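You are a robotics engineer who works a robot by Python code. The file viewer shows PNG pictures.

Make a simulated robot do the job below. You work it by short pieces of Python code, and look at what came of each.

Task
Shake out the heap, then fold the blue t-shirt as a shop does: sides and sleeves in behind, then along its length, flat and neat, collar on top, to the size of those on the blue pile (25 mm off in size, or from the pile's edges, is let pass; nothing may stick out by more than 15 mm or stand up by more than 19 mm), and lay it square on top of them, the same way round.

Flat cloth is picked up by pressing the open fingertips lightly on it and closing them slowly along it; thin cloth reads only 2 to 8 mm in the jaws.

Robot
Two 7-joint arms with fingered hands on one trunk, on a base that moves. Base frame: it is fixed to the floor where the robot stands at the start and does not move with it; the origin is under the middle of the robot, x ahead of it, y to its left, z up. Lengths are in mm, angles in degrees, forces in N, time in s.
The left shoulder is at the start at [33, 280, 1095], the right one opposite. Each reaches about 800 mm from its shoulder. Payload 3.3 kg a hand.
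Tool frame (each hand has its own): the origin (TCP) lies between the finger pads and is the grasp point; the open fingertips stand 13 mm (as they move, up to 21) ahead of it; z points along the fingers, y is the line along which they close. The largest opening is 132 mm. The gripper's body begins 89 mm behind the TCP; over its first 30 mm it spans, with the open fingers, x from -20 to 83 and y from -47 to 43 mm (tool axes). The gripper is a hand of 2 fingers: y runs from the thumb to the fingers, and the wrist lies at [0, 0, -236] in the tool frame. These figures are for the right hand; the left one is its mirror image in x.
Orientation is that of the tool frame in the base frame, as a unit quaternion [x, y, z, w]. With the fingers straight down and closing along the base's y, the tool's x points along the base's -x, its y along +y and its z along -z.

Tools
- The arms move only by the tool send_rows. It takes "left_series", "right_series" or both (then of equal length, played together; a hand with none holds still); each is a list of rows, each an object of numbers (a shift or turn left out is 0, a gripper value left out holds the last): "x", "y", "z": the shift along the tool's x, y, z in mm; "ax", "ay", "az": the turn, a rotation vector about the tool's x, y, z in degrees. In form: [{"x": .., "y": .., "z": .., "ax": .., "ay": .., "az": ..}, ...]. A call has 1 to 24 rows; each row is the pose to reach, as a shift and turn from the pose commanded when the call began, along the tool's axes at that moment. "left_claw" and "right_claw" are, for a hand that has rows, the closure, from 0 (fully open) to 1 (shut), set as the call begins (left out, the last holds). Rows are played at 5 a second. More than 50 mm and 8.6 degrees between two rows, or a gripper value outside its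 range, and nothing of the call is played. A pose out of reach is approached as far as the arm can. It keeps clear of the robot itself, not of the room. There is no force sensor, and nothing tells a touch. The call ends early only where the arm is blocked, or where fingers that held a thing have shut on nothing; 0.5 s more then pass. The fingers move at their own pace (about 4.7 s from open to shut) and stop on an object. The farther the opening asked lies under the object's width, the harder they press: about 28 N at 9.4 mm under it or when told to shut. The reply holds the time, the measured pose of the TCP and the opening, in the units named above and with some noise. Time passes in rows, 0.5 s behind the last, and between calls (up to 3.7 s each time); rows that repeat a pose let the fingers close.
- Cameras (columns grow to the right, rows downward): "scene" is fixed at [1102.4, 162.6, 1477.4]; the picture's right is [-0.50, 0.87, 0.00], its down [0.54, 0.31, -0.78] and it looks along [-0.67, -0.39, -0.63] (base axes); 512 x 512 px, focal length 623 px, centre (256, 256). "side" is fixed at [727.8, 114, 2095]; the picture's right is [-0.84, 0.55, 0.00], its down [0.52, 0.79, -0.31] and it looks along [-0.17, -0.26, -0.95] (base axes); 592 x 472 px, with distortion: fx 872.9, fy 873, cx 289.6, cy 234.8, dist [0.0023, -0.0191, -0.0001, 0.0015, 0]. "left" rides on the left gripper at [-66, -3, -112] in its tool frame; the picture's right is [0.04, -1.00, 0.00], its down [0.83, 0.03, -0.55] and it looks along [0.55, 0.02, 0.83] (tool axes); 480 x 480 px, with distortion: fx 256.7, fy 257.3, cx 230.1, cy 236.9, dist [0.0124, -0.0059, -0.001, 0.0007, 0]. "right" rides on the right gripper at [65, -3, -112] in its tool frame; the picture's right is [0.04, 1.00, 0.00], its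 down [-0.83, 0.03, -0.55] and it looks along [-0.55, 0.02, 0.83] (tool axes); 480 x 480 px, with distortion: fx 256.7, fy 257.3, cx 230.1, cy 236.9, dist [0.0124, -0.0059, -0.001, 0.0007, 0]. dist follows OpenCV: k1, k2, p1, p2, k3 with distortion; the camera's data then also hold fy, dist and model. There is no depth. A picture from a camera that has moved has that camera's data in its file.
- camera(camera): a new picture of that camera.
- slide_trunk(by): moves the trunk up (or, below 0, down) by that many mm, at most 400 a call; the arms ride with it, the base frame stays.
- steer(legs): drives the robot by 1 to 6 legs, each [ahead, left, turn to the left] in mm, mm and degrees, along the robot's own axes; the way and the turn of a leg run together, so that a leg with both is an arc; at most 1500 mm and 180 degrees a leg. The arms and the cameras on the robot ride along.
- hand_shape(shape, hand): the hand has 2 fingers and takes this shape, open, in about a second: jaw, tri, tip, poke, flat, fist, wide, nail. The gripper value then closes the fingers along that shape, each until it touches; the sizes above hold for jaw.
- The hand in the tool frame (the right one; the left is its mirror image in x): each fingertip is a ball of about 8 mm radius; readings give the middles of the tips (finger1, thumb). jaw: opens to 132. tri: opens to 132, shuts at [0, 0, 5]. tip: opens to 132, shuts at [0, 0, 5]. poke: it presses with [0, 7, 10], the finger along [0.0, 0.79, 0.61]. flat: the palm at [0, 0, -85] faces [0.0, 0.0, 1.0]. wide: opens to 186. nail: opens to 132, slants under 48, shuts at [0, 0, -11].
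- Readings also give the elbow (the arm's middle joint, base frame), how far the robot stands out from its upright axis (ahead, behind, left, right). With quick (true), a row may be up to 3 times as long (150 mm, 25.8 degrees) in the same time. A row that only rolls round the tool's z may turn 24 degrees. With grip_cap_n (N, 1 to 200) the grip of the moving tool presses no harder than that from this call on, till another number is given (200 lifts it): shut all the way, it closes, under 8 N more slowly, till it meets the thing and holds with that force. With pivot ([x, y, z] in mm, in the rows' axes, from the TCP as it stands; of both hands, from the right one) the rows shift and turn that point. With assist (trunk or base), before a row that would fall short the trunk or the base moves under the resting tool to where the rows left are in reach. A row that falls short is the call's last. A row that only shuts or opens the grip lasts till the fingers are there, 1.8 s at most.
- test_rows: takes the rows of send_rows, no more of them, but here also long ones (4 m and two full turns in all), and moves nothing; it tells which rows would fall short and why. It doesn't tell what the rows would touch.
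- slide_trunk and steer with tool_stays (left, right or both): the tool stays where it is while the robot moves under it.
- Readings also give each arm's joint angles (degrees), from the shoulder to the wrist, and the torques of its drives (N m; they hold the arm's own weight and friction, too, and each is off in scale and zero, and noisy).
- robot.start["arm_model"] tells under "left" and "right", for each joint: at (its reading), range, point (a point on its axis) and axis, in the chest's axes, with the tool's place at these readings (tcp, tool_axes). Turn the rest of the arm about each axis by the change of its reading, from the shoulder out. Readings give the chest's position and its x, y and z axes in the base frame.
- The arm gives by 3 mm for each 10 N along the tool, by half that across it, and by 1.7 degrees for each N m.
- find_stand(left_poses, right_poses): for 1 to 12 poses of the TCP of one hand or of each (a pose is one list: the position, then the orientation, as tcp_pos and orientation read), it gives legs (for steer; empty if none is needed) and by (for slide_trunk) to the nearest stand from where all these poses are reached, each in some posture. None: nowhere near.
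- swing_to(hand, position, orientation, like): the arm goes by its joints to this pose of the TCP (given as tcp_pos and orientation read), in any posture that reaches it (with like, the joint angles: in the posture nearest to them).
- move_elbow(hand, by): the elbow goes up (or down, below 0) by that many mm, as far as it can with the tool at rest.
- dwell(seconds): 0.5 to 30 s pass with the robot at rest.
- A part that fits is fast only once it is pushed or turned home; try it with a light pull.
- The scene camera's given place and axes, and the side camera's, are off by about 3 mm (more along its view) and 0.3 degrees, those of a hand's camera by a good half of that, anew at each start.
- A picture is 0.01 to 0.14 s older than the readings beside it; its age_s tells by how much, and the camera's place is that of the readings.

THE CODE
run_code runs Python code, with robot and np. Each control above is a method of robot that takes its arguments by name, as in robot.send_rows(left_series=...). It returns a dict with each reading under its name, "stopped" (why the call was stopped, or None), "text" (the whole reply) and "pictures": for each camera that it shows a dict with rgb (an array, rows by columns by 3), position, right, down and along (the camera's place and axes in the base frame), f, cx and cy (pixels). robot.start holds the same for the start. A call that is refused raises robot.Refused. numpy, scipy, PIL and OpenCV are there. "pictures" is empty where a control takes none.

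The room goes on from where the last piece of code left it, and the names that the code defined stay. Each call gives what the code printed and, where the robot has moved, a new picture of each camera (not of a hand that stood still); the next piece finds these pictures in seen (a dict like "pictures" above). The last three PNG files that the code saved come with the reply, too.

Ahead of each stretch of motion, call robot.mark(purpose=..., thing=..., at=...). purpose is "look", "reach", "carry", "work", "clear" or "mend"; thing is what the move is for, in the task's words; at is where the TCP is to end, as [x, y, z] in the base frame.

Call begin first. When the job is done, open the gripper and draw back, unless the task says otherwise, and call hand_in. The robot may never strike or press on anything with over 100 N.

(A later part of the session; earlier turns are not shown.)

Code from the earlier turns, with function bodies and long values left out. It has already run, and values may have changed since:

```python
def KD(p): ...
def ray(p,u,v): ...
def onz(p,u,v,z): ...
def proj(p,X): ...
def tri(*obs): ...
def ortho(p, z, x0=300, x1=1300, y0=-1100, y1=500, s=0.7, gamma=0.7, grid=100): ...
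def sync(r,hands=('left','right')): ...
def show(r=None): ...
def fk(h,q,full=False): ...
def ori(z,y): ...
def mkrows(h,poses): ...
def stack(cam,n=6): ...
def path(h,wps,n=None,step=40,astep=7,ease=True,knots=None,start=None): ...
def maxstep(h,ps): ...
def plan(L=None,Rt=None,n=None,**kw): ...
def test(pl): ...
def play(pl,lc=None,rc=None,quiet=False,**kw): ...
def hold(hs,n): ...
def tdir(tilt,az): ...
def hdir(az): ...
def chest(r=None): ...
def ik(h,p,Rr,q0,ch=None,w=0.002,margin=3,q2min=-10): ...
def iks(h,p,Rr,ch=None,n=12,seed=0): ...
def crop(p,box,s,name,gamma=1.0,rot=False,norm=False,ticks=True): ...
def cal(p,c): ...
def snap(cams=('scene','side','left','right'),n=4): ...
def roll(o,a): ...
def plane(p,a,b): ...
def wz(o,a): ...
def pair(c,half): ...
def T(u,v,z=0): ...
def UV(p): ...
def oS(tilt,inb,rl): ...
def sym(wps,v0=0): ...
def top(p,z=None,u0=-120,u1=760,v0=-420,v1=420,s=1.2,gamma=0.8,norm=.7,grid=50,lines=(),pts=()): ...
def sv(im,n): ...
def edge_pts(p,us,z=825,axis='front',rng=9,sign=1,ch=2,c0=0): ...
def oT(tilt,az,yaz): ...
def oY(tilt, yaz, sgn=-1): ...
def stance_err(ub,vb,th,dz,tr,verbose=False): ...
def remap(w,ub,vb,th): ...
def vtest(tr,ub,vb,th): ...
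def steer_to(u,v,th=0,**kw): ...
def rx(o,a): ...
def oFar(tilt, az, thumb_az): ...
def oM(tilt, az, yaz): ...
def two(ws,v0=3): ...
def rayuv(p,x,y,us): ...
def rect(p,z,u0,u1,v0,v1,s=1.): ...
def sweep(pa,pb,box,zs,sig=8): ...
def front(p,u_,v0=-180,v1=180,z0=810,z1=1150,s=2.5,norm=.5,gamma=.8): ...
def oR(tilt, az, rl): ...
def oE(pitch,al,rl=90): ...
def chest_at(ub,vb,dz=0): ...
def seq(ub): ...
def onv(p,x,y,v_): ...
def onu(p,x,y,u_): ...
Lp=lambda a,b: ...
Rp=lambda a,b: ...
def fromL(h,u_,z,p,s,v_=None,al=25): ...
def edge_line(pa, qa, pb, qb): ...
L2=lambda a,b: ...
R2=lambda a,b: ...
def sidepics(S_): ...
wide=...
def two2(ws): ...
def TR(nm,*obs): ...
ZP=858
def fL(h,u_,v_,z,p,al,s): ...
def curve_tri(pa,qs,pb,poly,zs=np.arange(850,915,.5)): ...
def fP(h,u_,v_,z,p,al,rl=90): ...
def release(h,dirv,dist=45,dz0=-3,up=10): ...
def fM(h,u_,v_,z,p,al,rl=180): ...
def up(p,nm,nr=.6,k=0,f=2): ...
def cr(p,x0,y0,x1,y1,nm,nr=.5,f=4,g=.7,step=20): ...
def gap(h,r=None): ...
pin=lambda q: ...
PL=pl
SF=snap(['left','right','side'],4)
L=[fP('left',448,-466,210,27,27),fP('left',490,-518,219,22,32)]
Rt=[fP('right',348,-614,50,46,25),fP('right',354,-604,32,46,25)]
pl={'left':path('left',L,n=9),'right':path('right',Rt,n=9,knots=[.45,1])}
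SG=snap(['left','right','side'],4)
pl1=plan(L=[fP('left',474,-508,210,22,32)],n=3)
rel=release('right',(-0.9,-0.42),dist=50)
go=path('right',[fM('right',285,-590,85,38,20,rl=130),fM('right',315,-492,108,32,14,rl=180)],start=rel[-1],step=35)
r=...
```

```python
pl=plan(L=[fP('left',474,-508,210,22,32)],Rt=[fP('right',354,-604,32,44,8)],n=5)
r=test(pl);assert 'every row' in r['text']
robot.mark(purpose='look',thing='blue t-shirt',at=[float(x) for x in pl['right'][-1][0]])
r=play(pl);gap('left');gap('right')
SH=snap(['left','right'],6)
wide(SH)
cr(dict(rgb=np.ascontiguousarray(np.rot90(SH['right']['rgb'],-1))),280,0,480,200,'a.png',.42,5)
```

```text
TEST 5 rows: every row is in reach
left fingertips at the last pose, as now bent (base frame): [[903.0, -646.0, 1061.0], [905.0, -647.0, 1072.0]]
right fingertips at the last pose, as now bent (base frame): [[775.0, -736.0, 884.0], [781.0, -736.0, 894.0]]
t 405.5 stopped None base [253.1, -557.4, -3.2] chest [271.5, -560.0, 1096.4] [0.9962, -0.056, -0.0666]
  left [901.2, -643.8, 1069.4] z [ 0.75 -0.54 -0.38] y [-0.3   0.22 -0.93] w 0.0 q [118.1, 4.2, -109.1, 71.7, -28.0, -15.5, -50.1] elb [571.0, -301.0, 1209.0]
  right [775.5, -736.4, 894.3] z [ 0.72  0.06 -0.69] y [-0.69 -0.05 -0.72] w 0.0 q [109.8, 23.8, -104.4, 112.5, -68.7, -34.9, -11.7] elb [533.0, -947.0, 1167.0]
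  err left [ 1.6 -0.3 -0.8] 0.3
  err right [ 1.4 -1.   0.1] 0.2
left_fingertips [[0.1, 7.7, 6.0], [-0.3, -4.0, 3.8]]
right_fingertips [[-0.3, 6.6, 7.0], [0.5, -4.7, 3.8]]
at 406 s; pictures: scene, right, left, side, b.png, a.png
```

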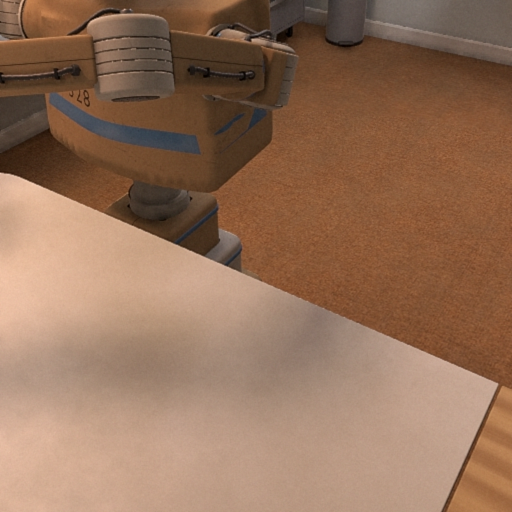

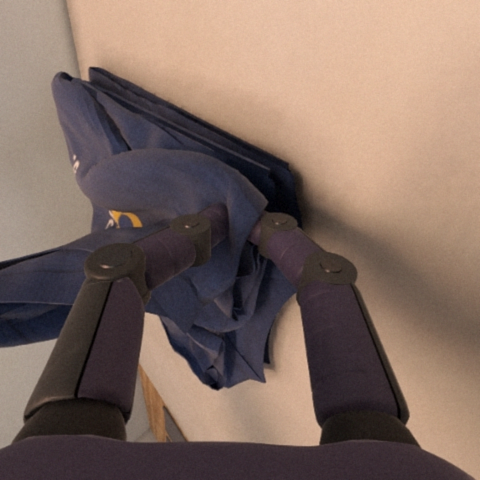

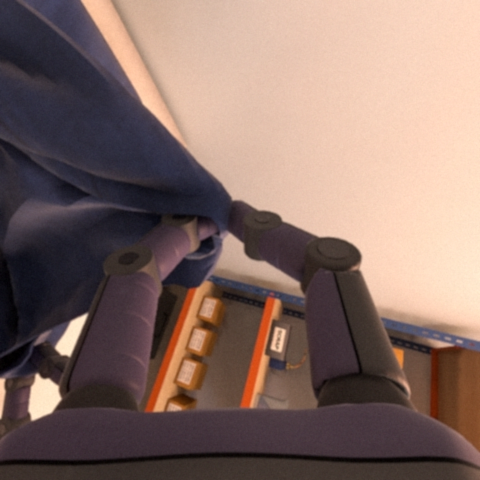

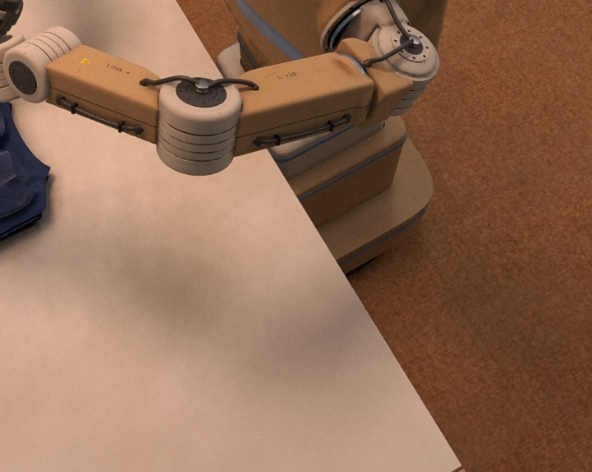

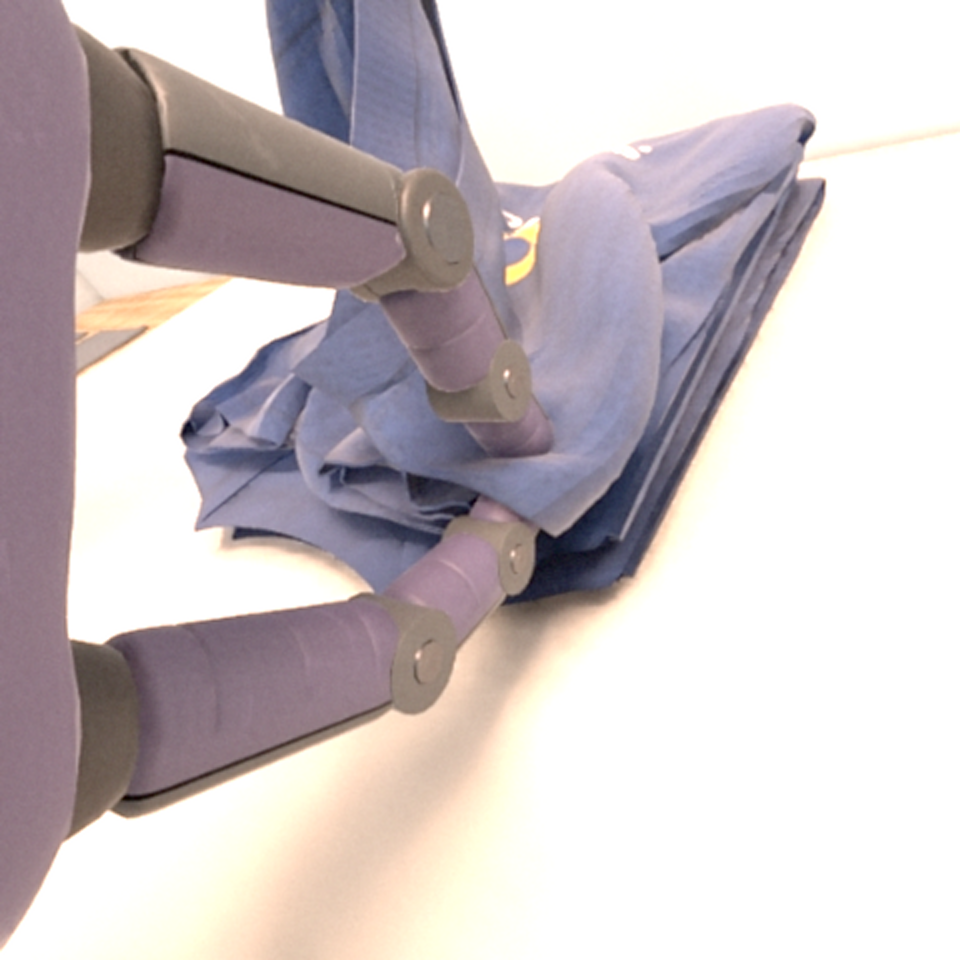

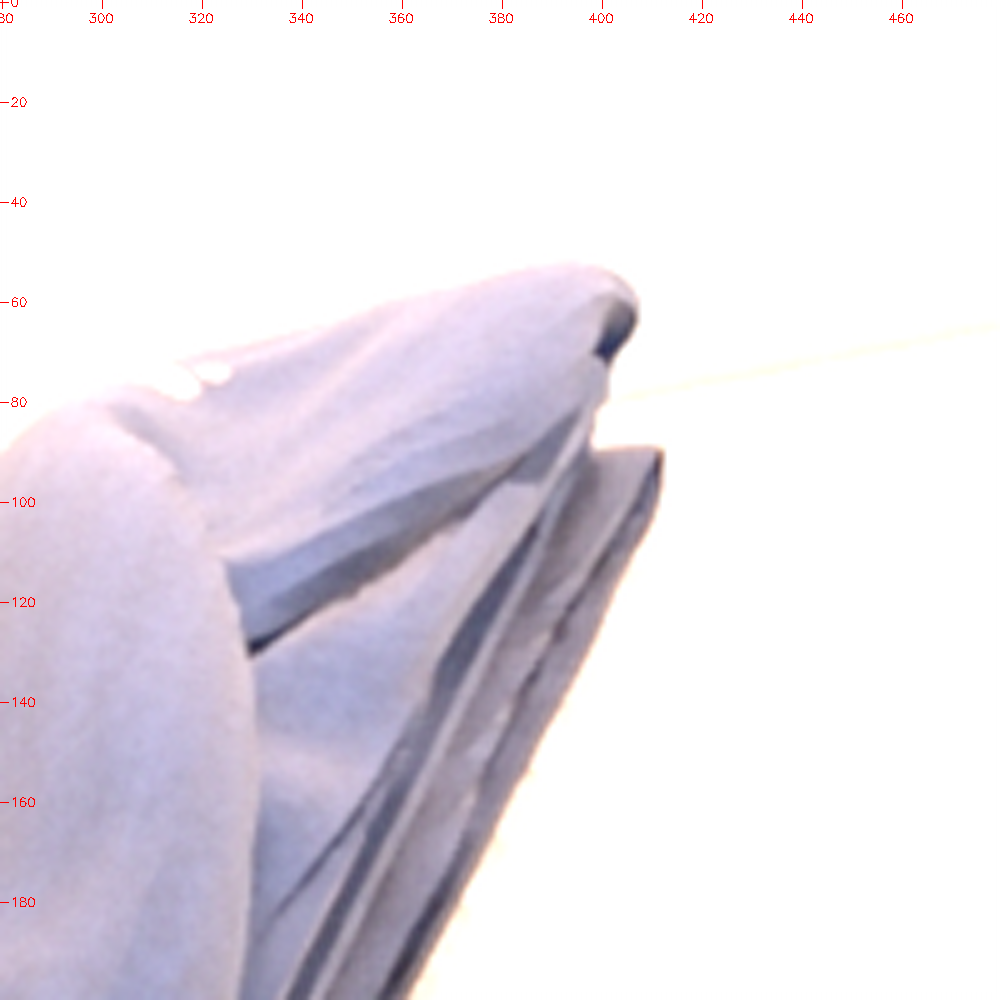

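```python
for nm,q in [('low shirt',(412,90)),('top shirt',(399,80)),('our bottom',(401,73)),('our tip',(407,62)),('our top',(396,53)),('S',(324,74)),('kink',(330,130)),('ridge',(300,79))]:
    print(nm,[(z,UV(onz(SH['right'],*Rp(2*q[0],2*q[1]),ZP+z)).round(0)[:2].tolist()) for z in (-25,-15,0,10,20,30,40,50)])
TR('F_R top',(SH['right'],*Rp(800,108)),(SF['left'],*Lp(352,479)))
TR('S',(SH['right'],*Rp(648,148)),(SG['right'],*Rp(797,84)))
TR('kink',(SH['right'],*Rp(659,260)),(SG['right'],*Rp(742,250)))
cr(dict(rgb=np.ascontiguousarray(np.rot90(SF['left']['rgb'],1))),0,200,240,330,'a.png',.6,5,g=.8)
```

```text
low shirt [(-25, [673.0, -615.0]), (-15, [645.0, -619.0]), (0, [603.0, -626.0]), (10, [575.0, -631.0]), (20, [547.0, -636.0]), (30, [520.0, -641.0]), (40, [492.0, -645.0]), (50, [464.0, -650.0])]
top shirt [(-25, [718.0, -591.0]), (-15, [687.0, -598.0]), (0, [640.0, -607.0]), (10, [609.0, -614.0]), (20, [578.0, -620.0]), (30, [547.0, -626.0]), (40, [516.0, -633.0]), (50, [485.0, -639.0])]
our bottom [(-25, [746.0, -588.0]), (-15, [713.0, -595.0]), (0, [663.0, -605.0]), (10, [630.0, -611.0]), (20, [597.0, -618.0]), (30, [564.0, -624.0]), (40, [531.0, -631.0]), (50, [498.0, -638.0])]
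our tip [(-25, [792.0, -587.0]), (-15, [755.0, -593.0]), (0, [701.0, -603.0]), (10, [664.0, -610.0]), (20, [628.0, -617.0]), (30, [592.0, -624.0]), (40, [555.0, -630.0]), (50, [519.0, -637.0])]
our top [(-25, [857.0, -558.0]), (-15, [816.0, -567.0]), (0, [755.0, -580.0]), (10, [714.0, -589.0]), (20, [673.0, -597.0]), (30, [632.0, -606.0]), (40, [591.0, -615.0]), (50, [550.0, -624.0])]
S [(-25, [840.0, -436.0]), (-15, [800.0, -453.0]), (0, [741.0, -480.0]), (10, [701.0, -497.0]), (20, [661.0, -515.0]), (30, [621.0, -532.0]), (40, [581.0, -550.0]), (50, [542.0, -567.0])]
kink [(-25, [587.0, -544.0]), (-15, [565.0, -554.0]), (0, [532.0, -568.0]), (10, [511.0, -578.0]), (20, [489.0, -588.0]), (30, [467.0, -598.0]), (40, [446.0, -608.0]), (50, [424.0, -617.0])]
ridge [(-25, [848.0, -379.0]), (-15, [808.0, -401.0]), (0, [747.0, -433.0]), (10, [707.0, -455.0]), (20, [667.0, -476.0]), (30, [626.0, -498.0]), (40, [586.0, -519.0]), (50, [545.0, -541.0])]
F_R top [ 623. -610.   28.] [2.3, 2.3]
S [ 584. -548.   39.] [0.2, 0.2]
kink [ 451. -605.   37.] [0.5, 0.5]
at 406 s; pictures: a.png
```

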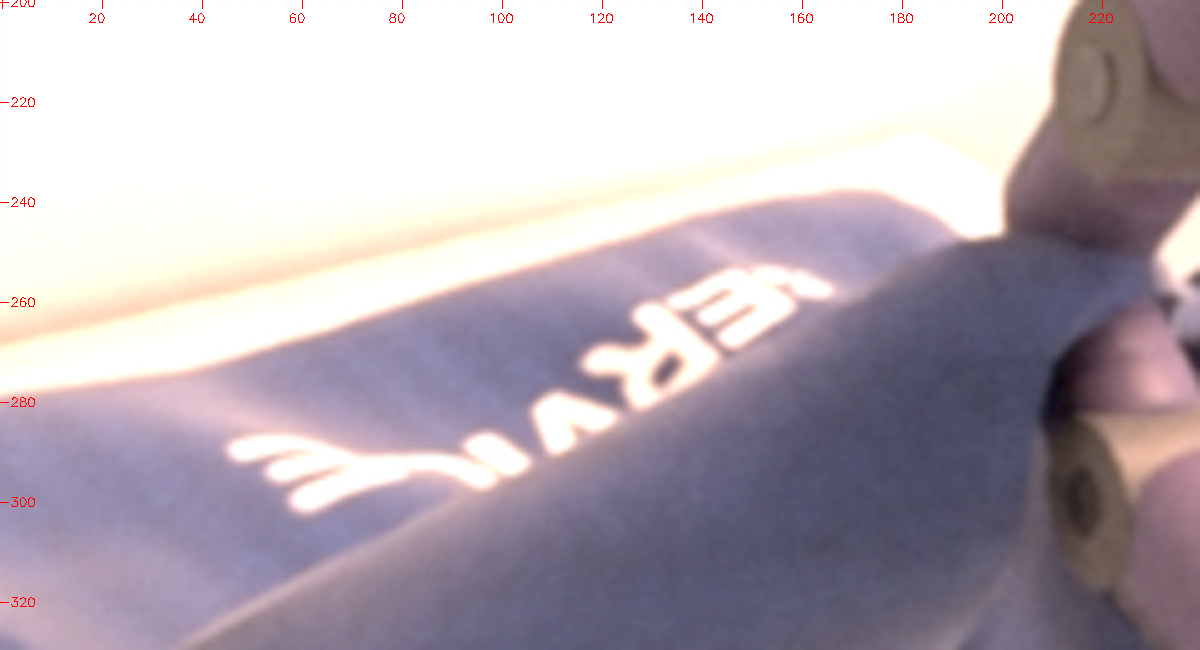

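```python
pre=path('right',[fP('right',347,-604,28,44,8)],n=2)
play({'right':pre},quiet=True)
rel=release('right',(-0.99,-0.14),dist=50)
go=path('right',[fM('right',280,-585,85,38,12,rl=130),fM('right',312,-490,108,32,14,rl=180)],start=rel[-1],step=35)
r=test({'right':rel+go});assert 'every row' in r['text'],r['text']
robot.mark(purpose='mend',thing='blue t-shirt',at=[float(x) for x in go[-1][0]])
r=play({'right':rel+go},rc=0.76);gap('left')
SI=snap(['left','right','side'],5)
wide(SI);up(SI['right'],'b.png',.5)
```

```text
TEST 24 rows: every row is in reach
right fingertips at the last pose, as now bent (base frame): [[748.0, -626.0, 964.0], [743.0, -615.0, 966.0]]
t 412.0 stopped None base [253.1, -557.3, -3.2] chest [271.2, -559.4, 1096.7] [0.9962, -0.056, -0.0661]
  left [901.2, -643.3, 1069.6] z [ 0.75 -0.54 -0.37] y [-0.3   0.22 -0.93] w 0.0 q [118.0, 4.2, -109.1, 71.6, -27.9, -15.5, -50.1] elb [571.0, -301.0, 1209.0]
  right [741.0, -619.2, 968.2] z [ 0.83  0.16 -0.53] y [ 0.18 -0.98 -0.  ] w 32.8 q [131.6, -1.7, -114.6, 118.2, -65.9, -33.7, -72.6] elb [508.0, -819.0, 1266.0]
  err right [ 1.6  0.2 -0.4] 0.3
left_fingertips [[0.1, 7.7, 6.0], [-0.3, -4.0, 3.8]]
at 412 s; pictures: scene, right, side, a.png, b.png
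```

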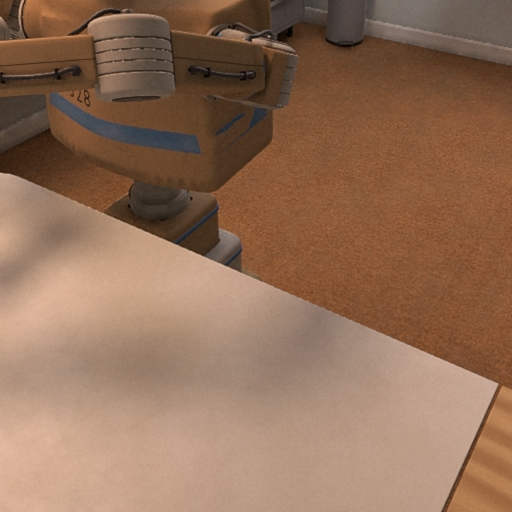

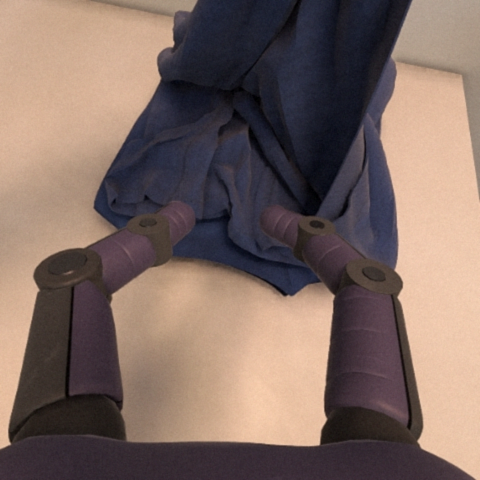

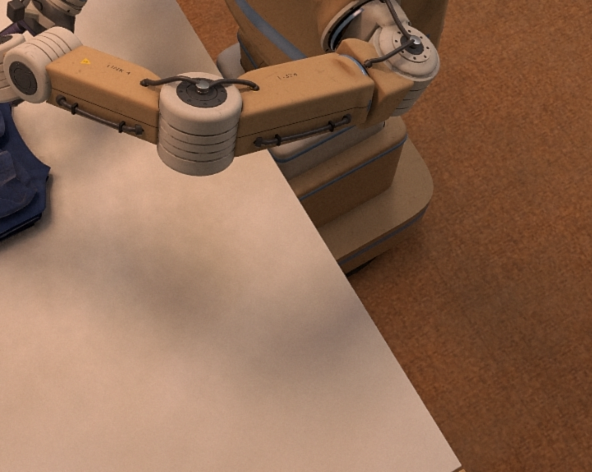

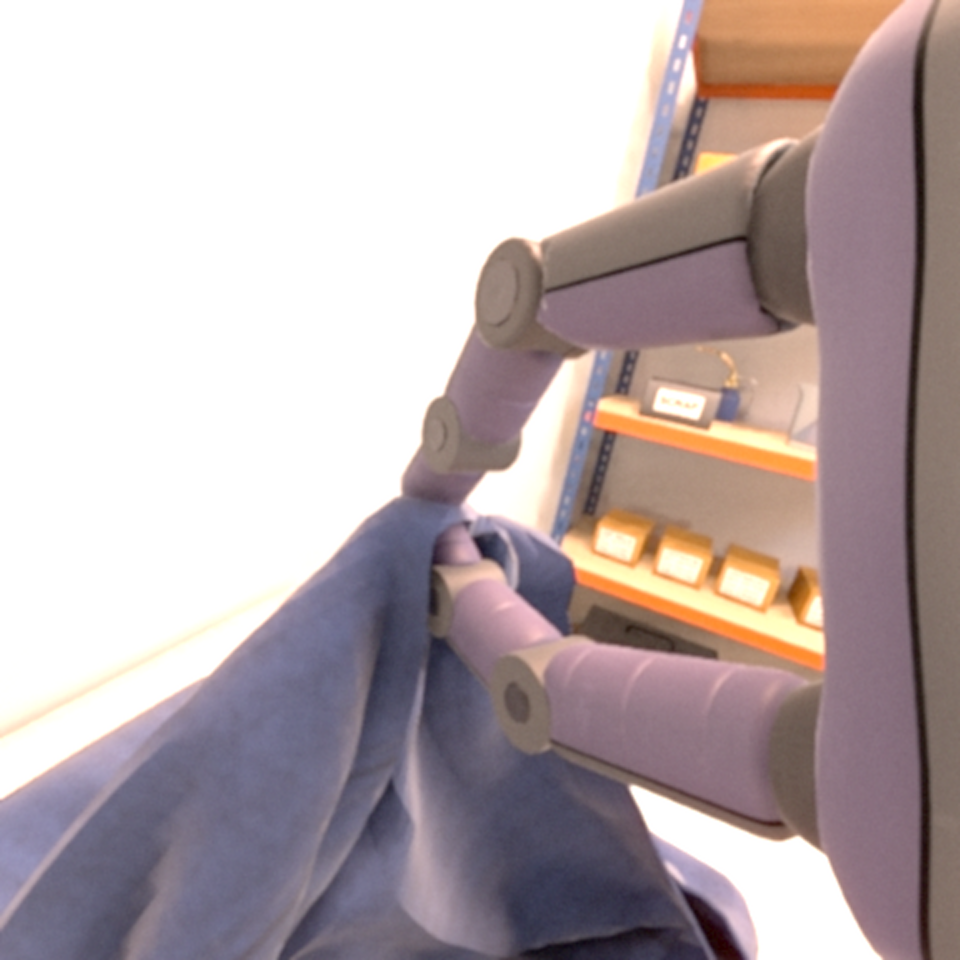

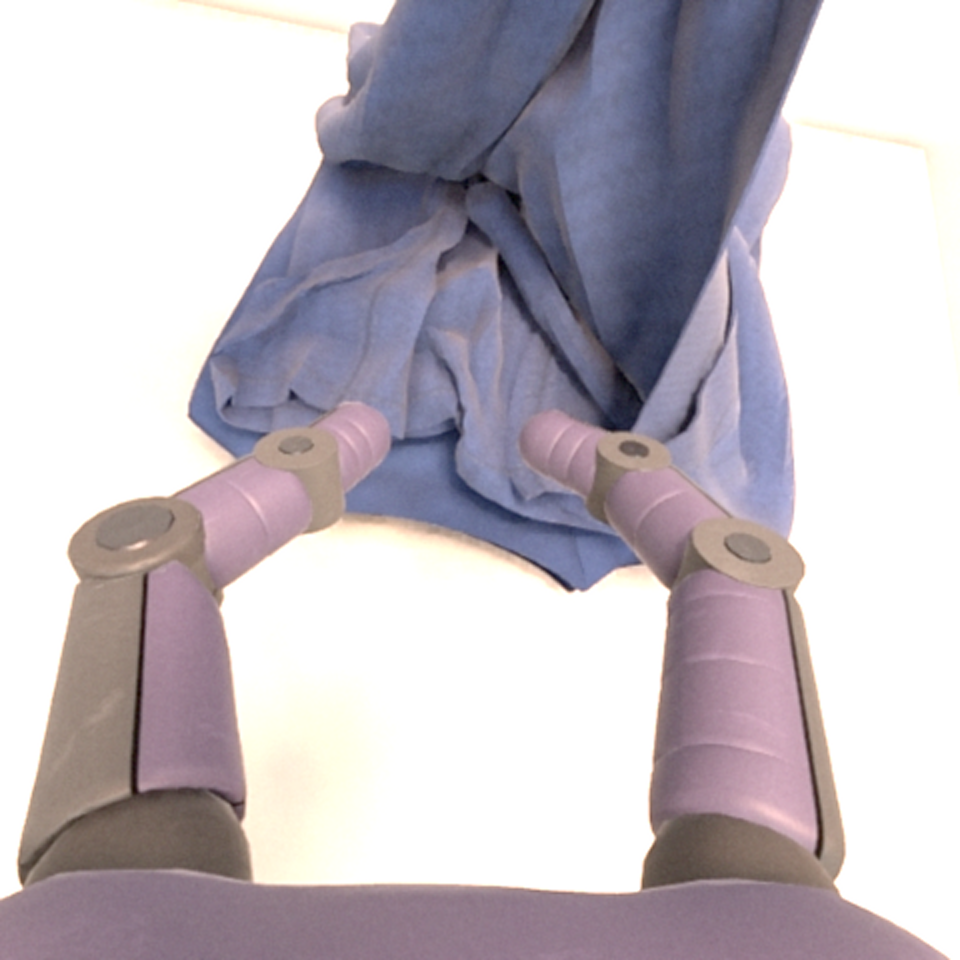

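```python
cr(SI['right'],80,0,410,310,'a.png',.36,4,g=.8)
sv(top(SI['right'],z=ZP+15,u0=280,u1=700,v0=-660,v1=-280,s=2.6,norm=.38,lines=(-339,-610)),'b.png')
print(UV(SI['right']['position']))
```

```text
[ 251.62308911 -502.09121784 1082.5       ]
at 412 s; pictures: a.png, b.png
```

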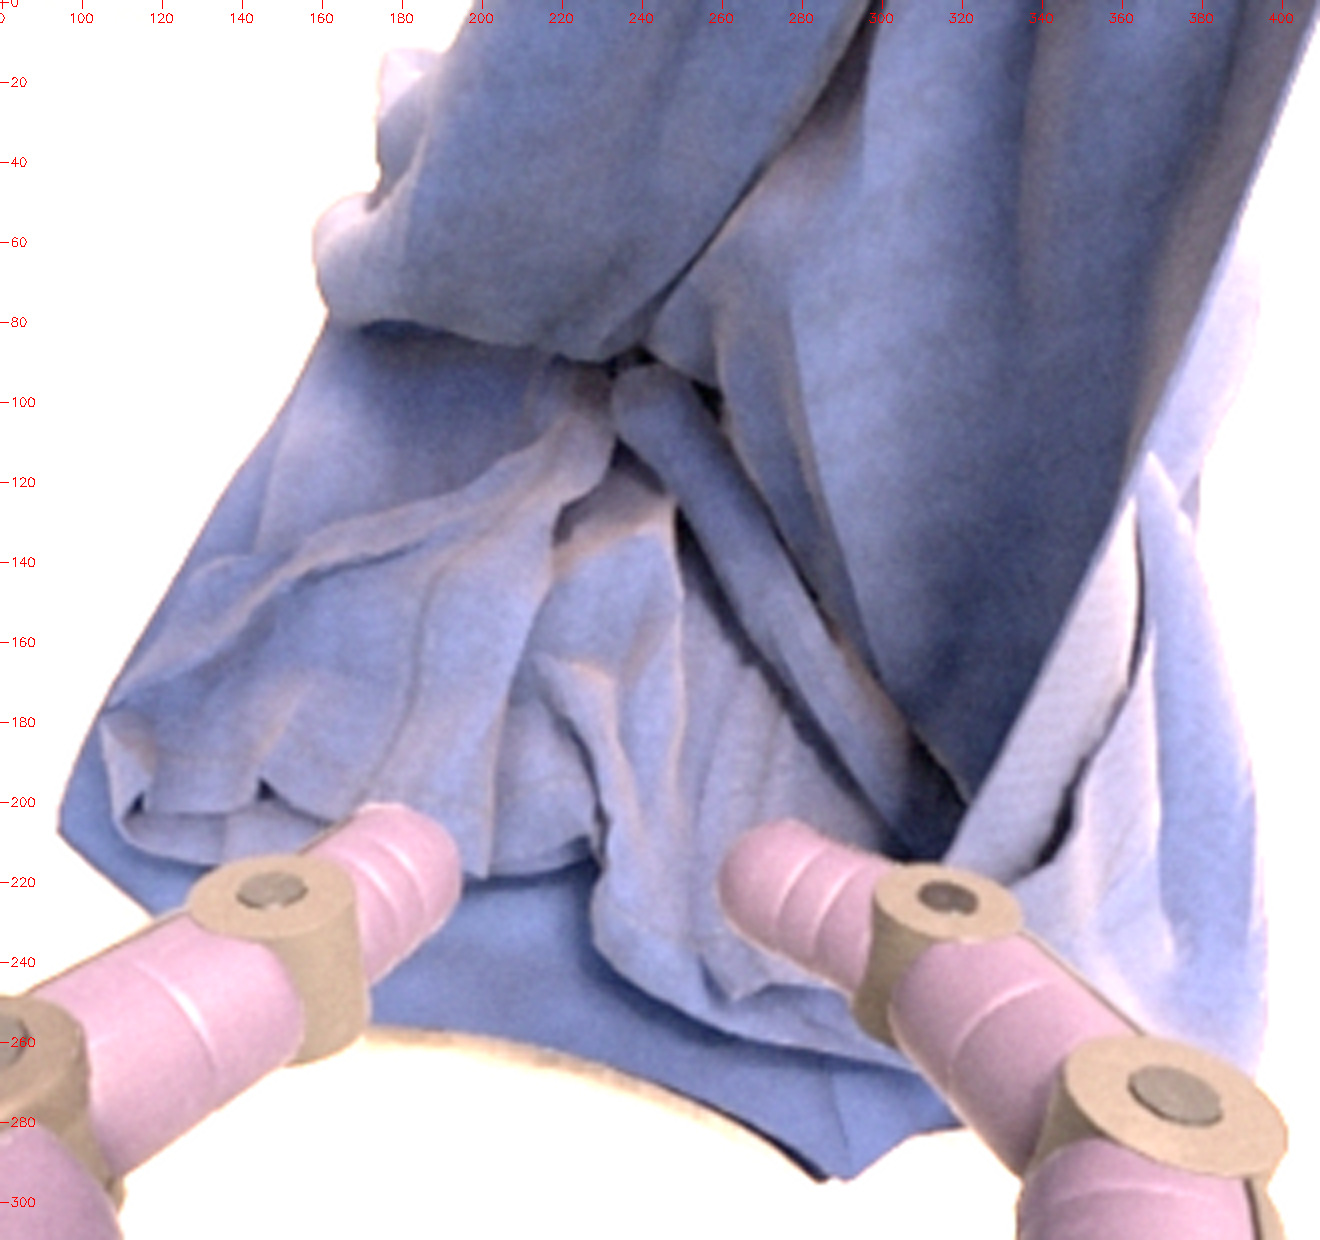

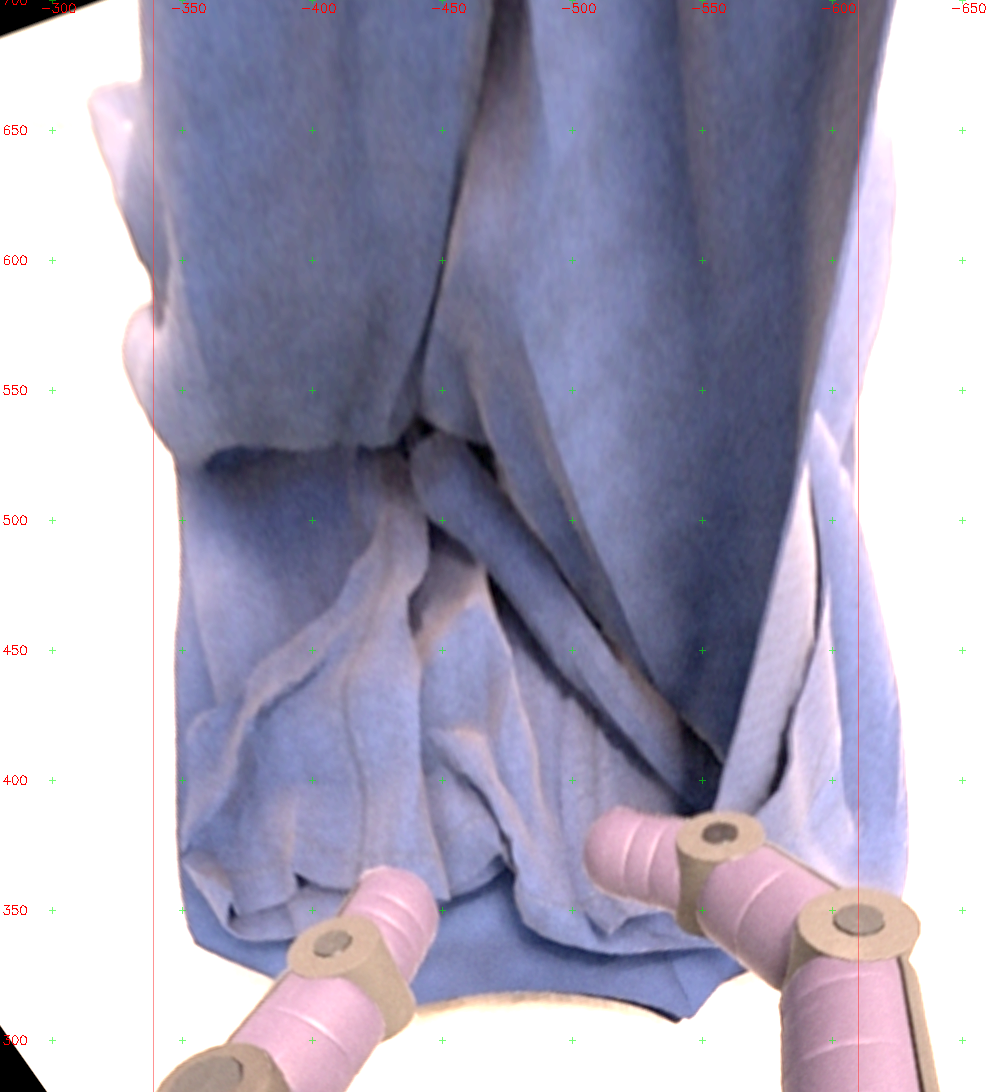

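```python
def tst(h,wps,**kw):
    p=path(h,wps,**kw)
    if len(p)>24: p=[p[i] for i in np.linspace(0,len(p)-1,24).round().astype(int)]
    r=test({h:p});return r['text'].split('\n')[0][:260]
A=fM('right',420,-455,58,22,22)
for al in (18,25,32):
    print(al,tst('right',[fM('right',420,-455,58,22,al),fM('right',525,-415,38,19,al),fM('right',495,-478,40,19,al)]))
    print(al,tst('right',[fM('right',420,-455,58,22,al),fM('right',480,-400,25,24,al),fM('right',345,-378,18,28,al)]))
for nm,q in [('lobe1',(160,62)),('lobe2',(176,14)),('foot L',(166,81)),('foot R',(232,89)),('rtip',(236,97)),('pleat',(160,133))]:
    print(nm,[(z,UV(onz(SI['right'],*q,ZP+z)).round(0)[:2].tolist()) for z in (15,25,35,45)])
```

```text
TEST 10 rows: every row is in reach
right fingertips at the last pose, as now bent (base frame): [[934.0, -642.0, 897.0], [922.0, -595.0, 897.0]]
18 every row is in reach
TEST 11 rows: every row is in reach
right fingertips at the last pose, as now bent (base frame): [[791.0, -533.0, 876.0], [779.0, -485.0, 876.0]]
18 every row is in reach
TEST 10 rows: every row is in reach
right fingertips at the last pose, as now bent (base frame): [[937.0, -641.0, 897.0], [919.0, -595.0, 897.0]]
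25 every row is in reach
TEST 11 rows: every row is in reach
right fingertips at the last pose, as now bent (base frame): [[794.0, -532.0, 875.0], [776.0, -486.0, 875.0]]
25 every row is in reach
TEST 10 rows: every row is in reach
right fingertips at the last pose, as now bent (base frame): [[940.0, -640.0, 897.0], [916.0, -597.0, 897.0]]
32 every row is in reach
TEST 11 rows: every row is in reach
right fingertips at the last pose, as now bent (base frame): [[796.0, -531.0, 875.0], [773.0, -488.0, 876.0]]
32 every row is in reach
lobe1 [(15, [551.0, -334.0]), (25, [537.0, -342.0]), (35, [522.0, -350.0]), (45, [508.0, -358.0])]
lobe2 [(15, [658.0, -316.0]), (25, [638.0, -325.0]), (35, [619.0, -333.0]), (45, [599.0, -342.0])]
foot L [(15, [520.0, -354.0]), (25, [507.0, -361.0]), (35, [495.0, -368.0]), (45, [482.0, -375.0])]
foot R [(15, [532.0, -434.0]), (25, [518.0, -437.0]), (35, [505.0, -440.0]), (45, [492.0, -443.0])]
rtip [(15, [520.0, -442.0]), (25, [507.0, -445.0]), (35, [494.0, -448.0]), (45, [482.0, -450.0])]
pleat [(15, [441.0, -378.0]), (25, [432.0, -384.0]), (35, [423.0, -390.0]), (45, [414.0, -396.0])]
at 412 s; pictures: scene, side
```

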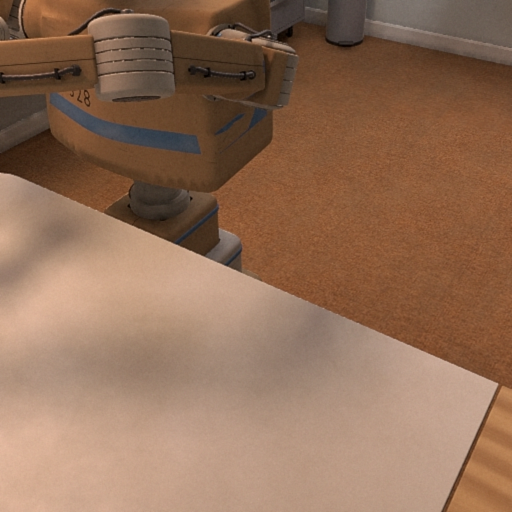

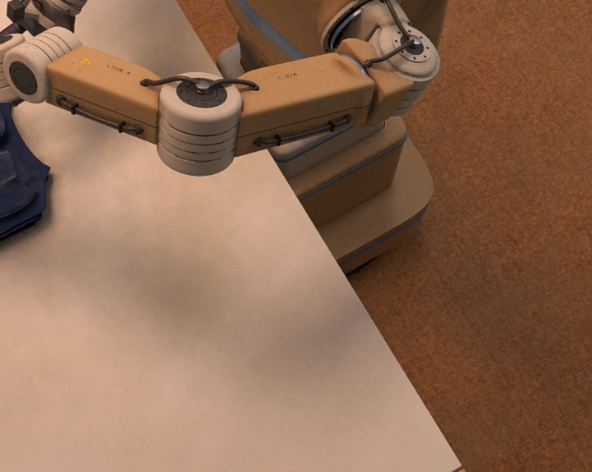

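```python
pl=plan(Rt=[fM('right',375,-460,68,24,17),fM('right',440,-432,48,19,17)],step=30)
r=test(pl);assert 'every row' in r['text']
robot.mark(purpose='mend',thing='blue t-shirt',at=[float(x) for x in pl['right'][-1][0]])
r=play(pl);gap('left')
SJ=snap(['left','right'],6)
wide(SJ);up(SJ['right'],'b.png',.5)
print(UV(SJ['right']['position']))
```

```text
TEST 8 rows: every row is in reach
right fingertips at the last pose, as now bent (base frame): [[882.0, -593.0, 905.0], [870.0, -545.0, 905.0]]
t 414.2 stopped None base [253.1, -557.3, -3.2] chest [271.7, -559.1, 1097.3] [0.9962, -0.056, -0.0663]
  left [901.3, -643.0, 1069.6] z [ 0.75 -0.54 -0.37] y [-0.3   0.22 -0.93] w 0.0 q [118.0, 4.2, -109.1, 71.8, -27.9, -15.7, -50.1] elb [571.0, -301.0, 1210.0]
  right [872.5, -569.9, 906.8] z [ 0.92  0.22 -0.33] y [ 0.23 -0.97  0.  ] w 32.8 q [108.1, -6.1, -127.4, 83.0, -29.2, -49.4, -113.8] elb [555.0, -803.0, 1153.0]
  err right [ 2.1 -0.  -0.8] 0.2
left_fingertips [[0.1, 7.7, 6.0], [-0.3, -4.0, 3.8]]
[ 355.80614249 -453.95452302 1005.        ]
at 414 s; pictures: scene, right, side, a.png, b.png
```

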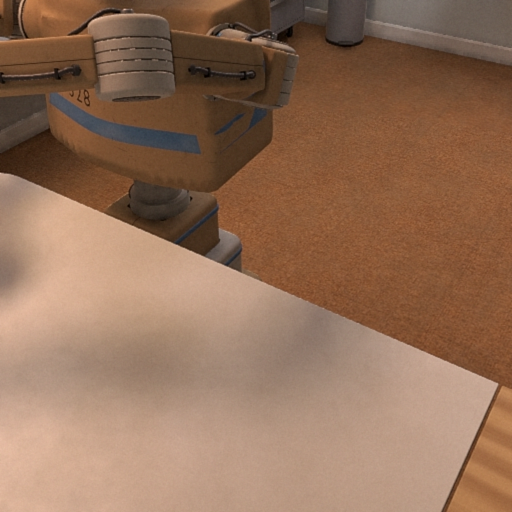

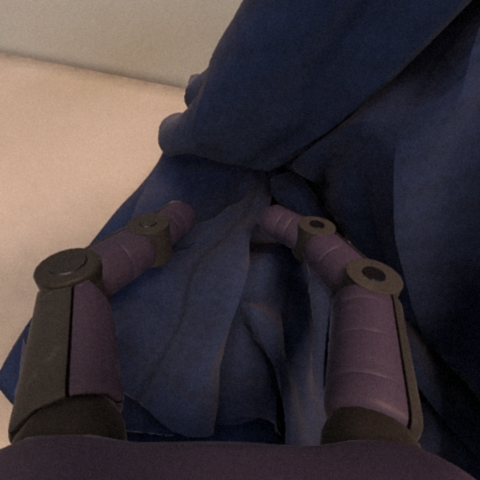

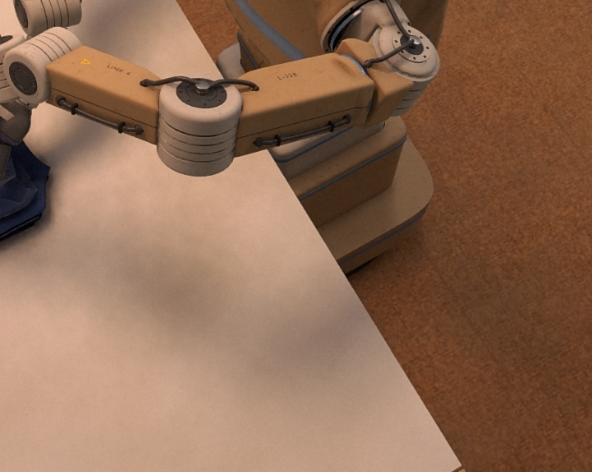

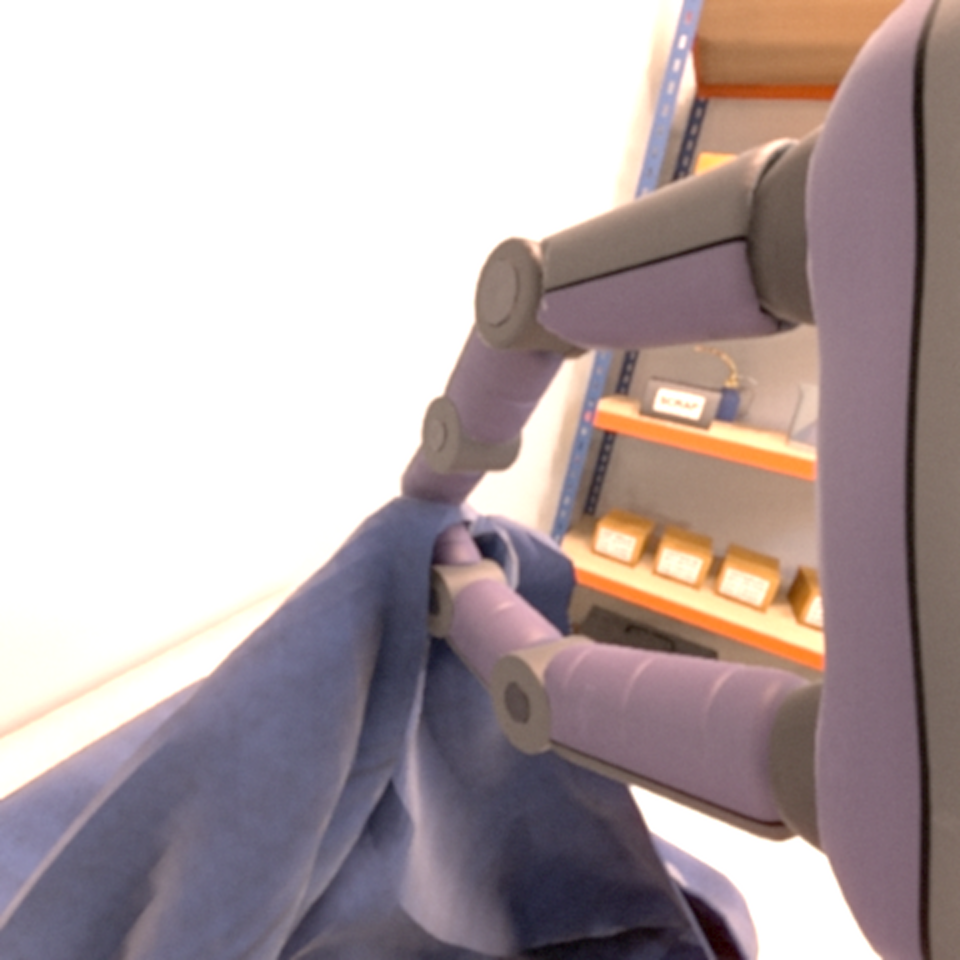

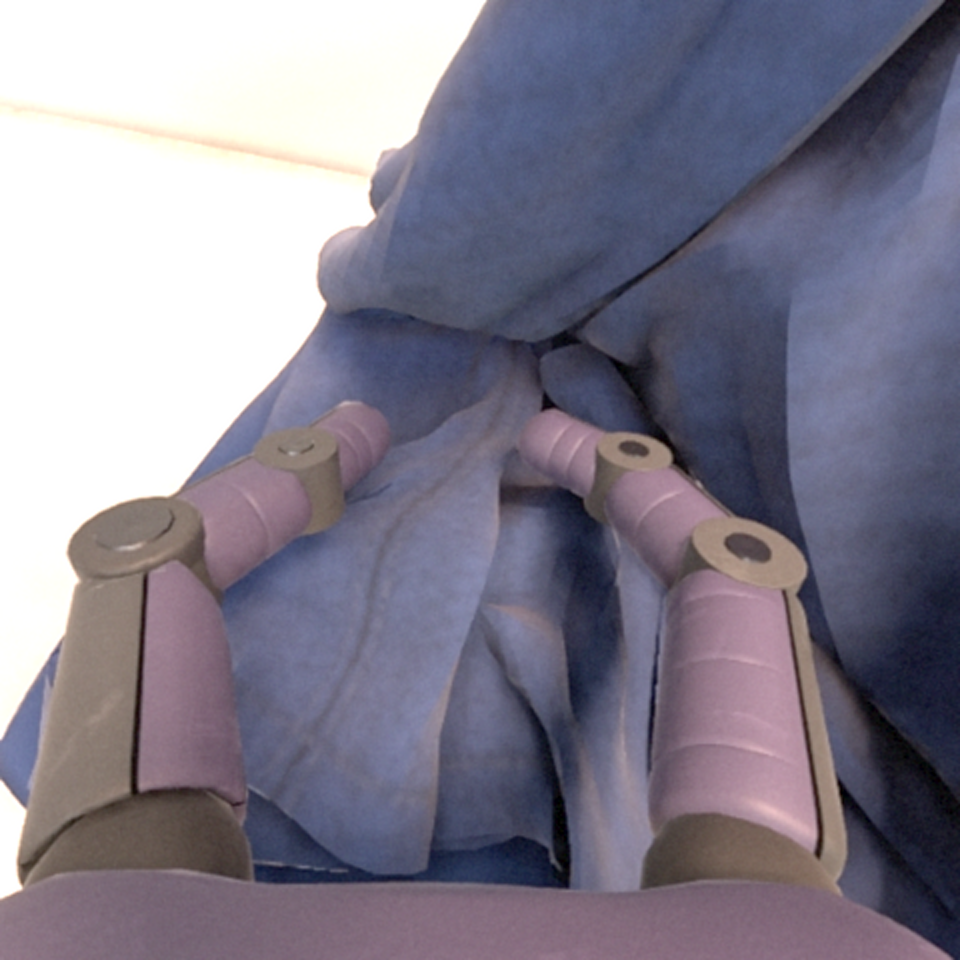

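```python
poly=[(x/2,y/2) for x,y in [(1010,-70),(942,0),(830,115),(730,205),(660,265),(580,320),(540,342)]]
curve_tri(SJ['left'],[Lp(*q) for q in [(395,775),(365,825),(335,870),(305,915),(282,955)]],SJ['right'],poly,np.arange(ZP,ZP+220,.5))
curve_tri(SI['right'],[(295,3),(280,30),(260,55),(245,74),(236,86)],SJ['right'],poly,np.arange(ZP,ZP+220,.5))
for nm,a,b in [('footR',(231,89),(268,171)),('footL',(165,81),(168,157)),('notch',(172,51),(184,113)),('lobe2',(176,14),(191,76)),('bk',(243,86),(291,166)),('bk2',(259,96),(318,182))]:
    TR(nm,(SI['right'],*a),(SJ['right'],*b))
cr(SJ['right'],140,20,400,240,'a.png',.25,4,g=.9)
```

```text
(92.0, 197.5) [ 465. -489.  137.] 0.9
(67.0, 182.5) [ 469. -484.  121.] 0.3
(44.5, 167.5) [ 473. -479.  107.] 0.3
(22.0, 152.5) [ 476. -473.   94.] 0.4
(2.0, 141.0) [ 479. -467.   82.] 0.5
(295, 3) [ 471. -489.  132.] 0.2
(280, 30) [ 475. -482.  112.] 0.3
(260, 55) [ 470. -471.   96.] 0.4
(245, 74) [ 475. -459.   74.] 0.0
(236, 86) [ 494. -447.   48.] 0.1
footR [ 503. -439.   35.] [0.8, 0.8]
footL [ 487. -372.   40.] [0.9, 0.9]
notch [ 510. -375.   59.] [0.9, 0.9]
lobe2 [ 601. -341.   44.] [0.5, 0.5]
bk [ 498. -453.   46.] [0.2, 0.2]
bk2 [ 492. -472.   43.] [0.2, 0.2]
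at 414 s; pictures: a.png
```

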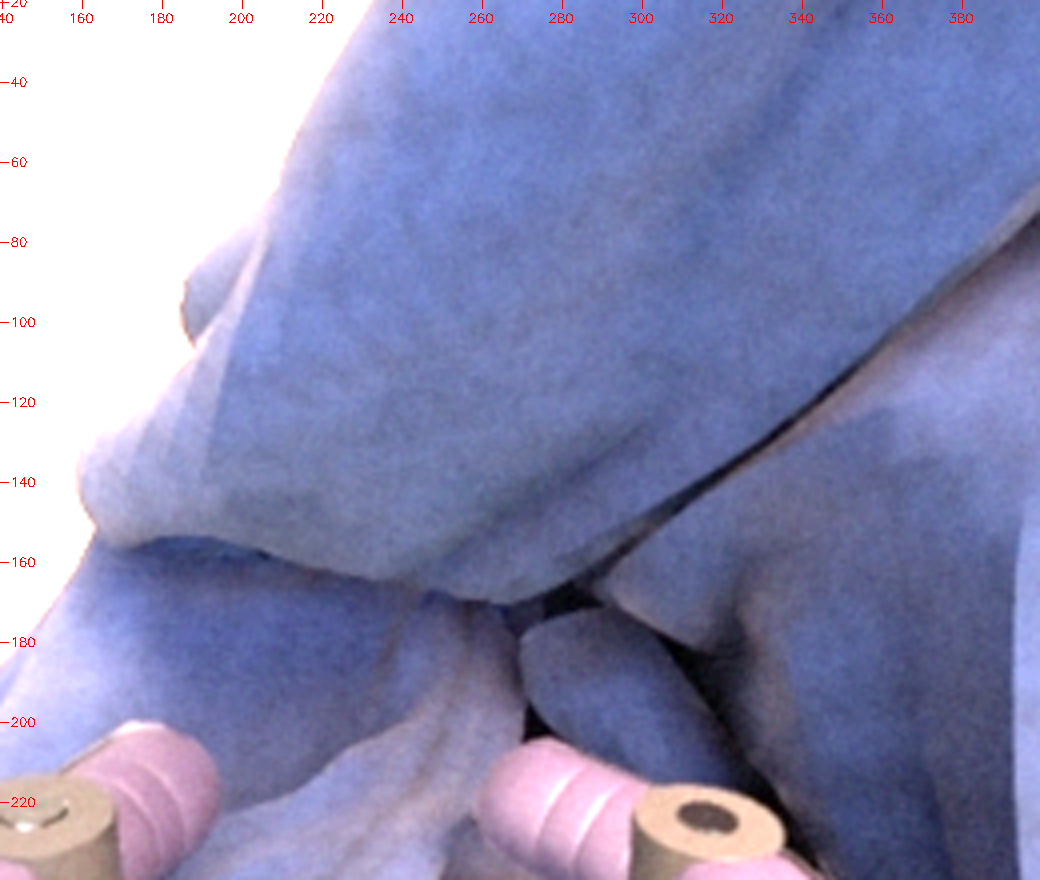

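```python
pl=plan(L=[fP('left',470,-510,220,22,32)],Rt=[fM('right',468,-447,50,14,26)],n=5)
r=test(pl);assert 'every row' in r['text']
robot.mark(purpose='mend',thing='blue t-shirt sleeve',at=[float(x) for x in pl['right'][-1][0]])
r=play(pl);gap('left')
SK=snap(['left','right'],6)
wide(SK);up(SK['right'],'b.png',.35)
print(UV(SK['right']['position']))
```

```text
TEST 5 rows: every row is in reach
left fingertips at the last pose, as now bent (base frame): [[899.0, -648.0, 1071.0], [901.0, -649.0, 1082.0]]
right fingertips at the last pose, as now bent (base frame): [[912.0, -608.0, 907.0], [894.0, -563.0, 907.0]]
t 416.3 stopped None base [253.1, -557.3, -3.2] chest [271.9, -559.5, 1096.2] [0.9962, -0.056, -0.0669]
  left [897.4, -646.0, 1079.3] z [ 0.75 -0.54 -0.38] y [-0.3   0.22 -0.93] w 0.0 q [119.3, 3.9, -108.3, 71.8, -29.4, -15.1, -49.3] elb [568.0, -302.0, 1215.0]
  right [898.9, -587.6, 908.8] z [ 0.9   0.37 -0.24] y [ 0.38 -0.92 -0.  ] w 32.8 q [106.7, 1.0, -138.6, 81.5, 3.2, -43.8, -134.8] elb [560.0, -843.0, 1142.0]
  err left [ 1.9 -0.7 -0.9] 0.2
  err right [ 1.4 -0.2 -0.4] 0.1
left_fingertips [[0.1, 7.7, 6.0], [-0.3, -4.0, 3.8]]
[ 381.31368275 -486.71754164  998.9       ]
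at 416 s; pictures: scene, right, left, side, a.png, b.png
```

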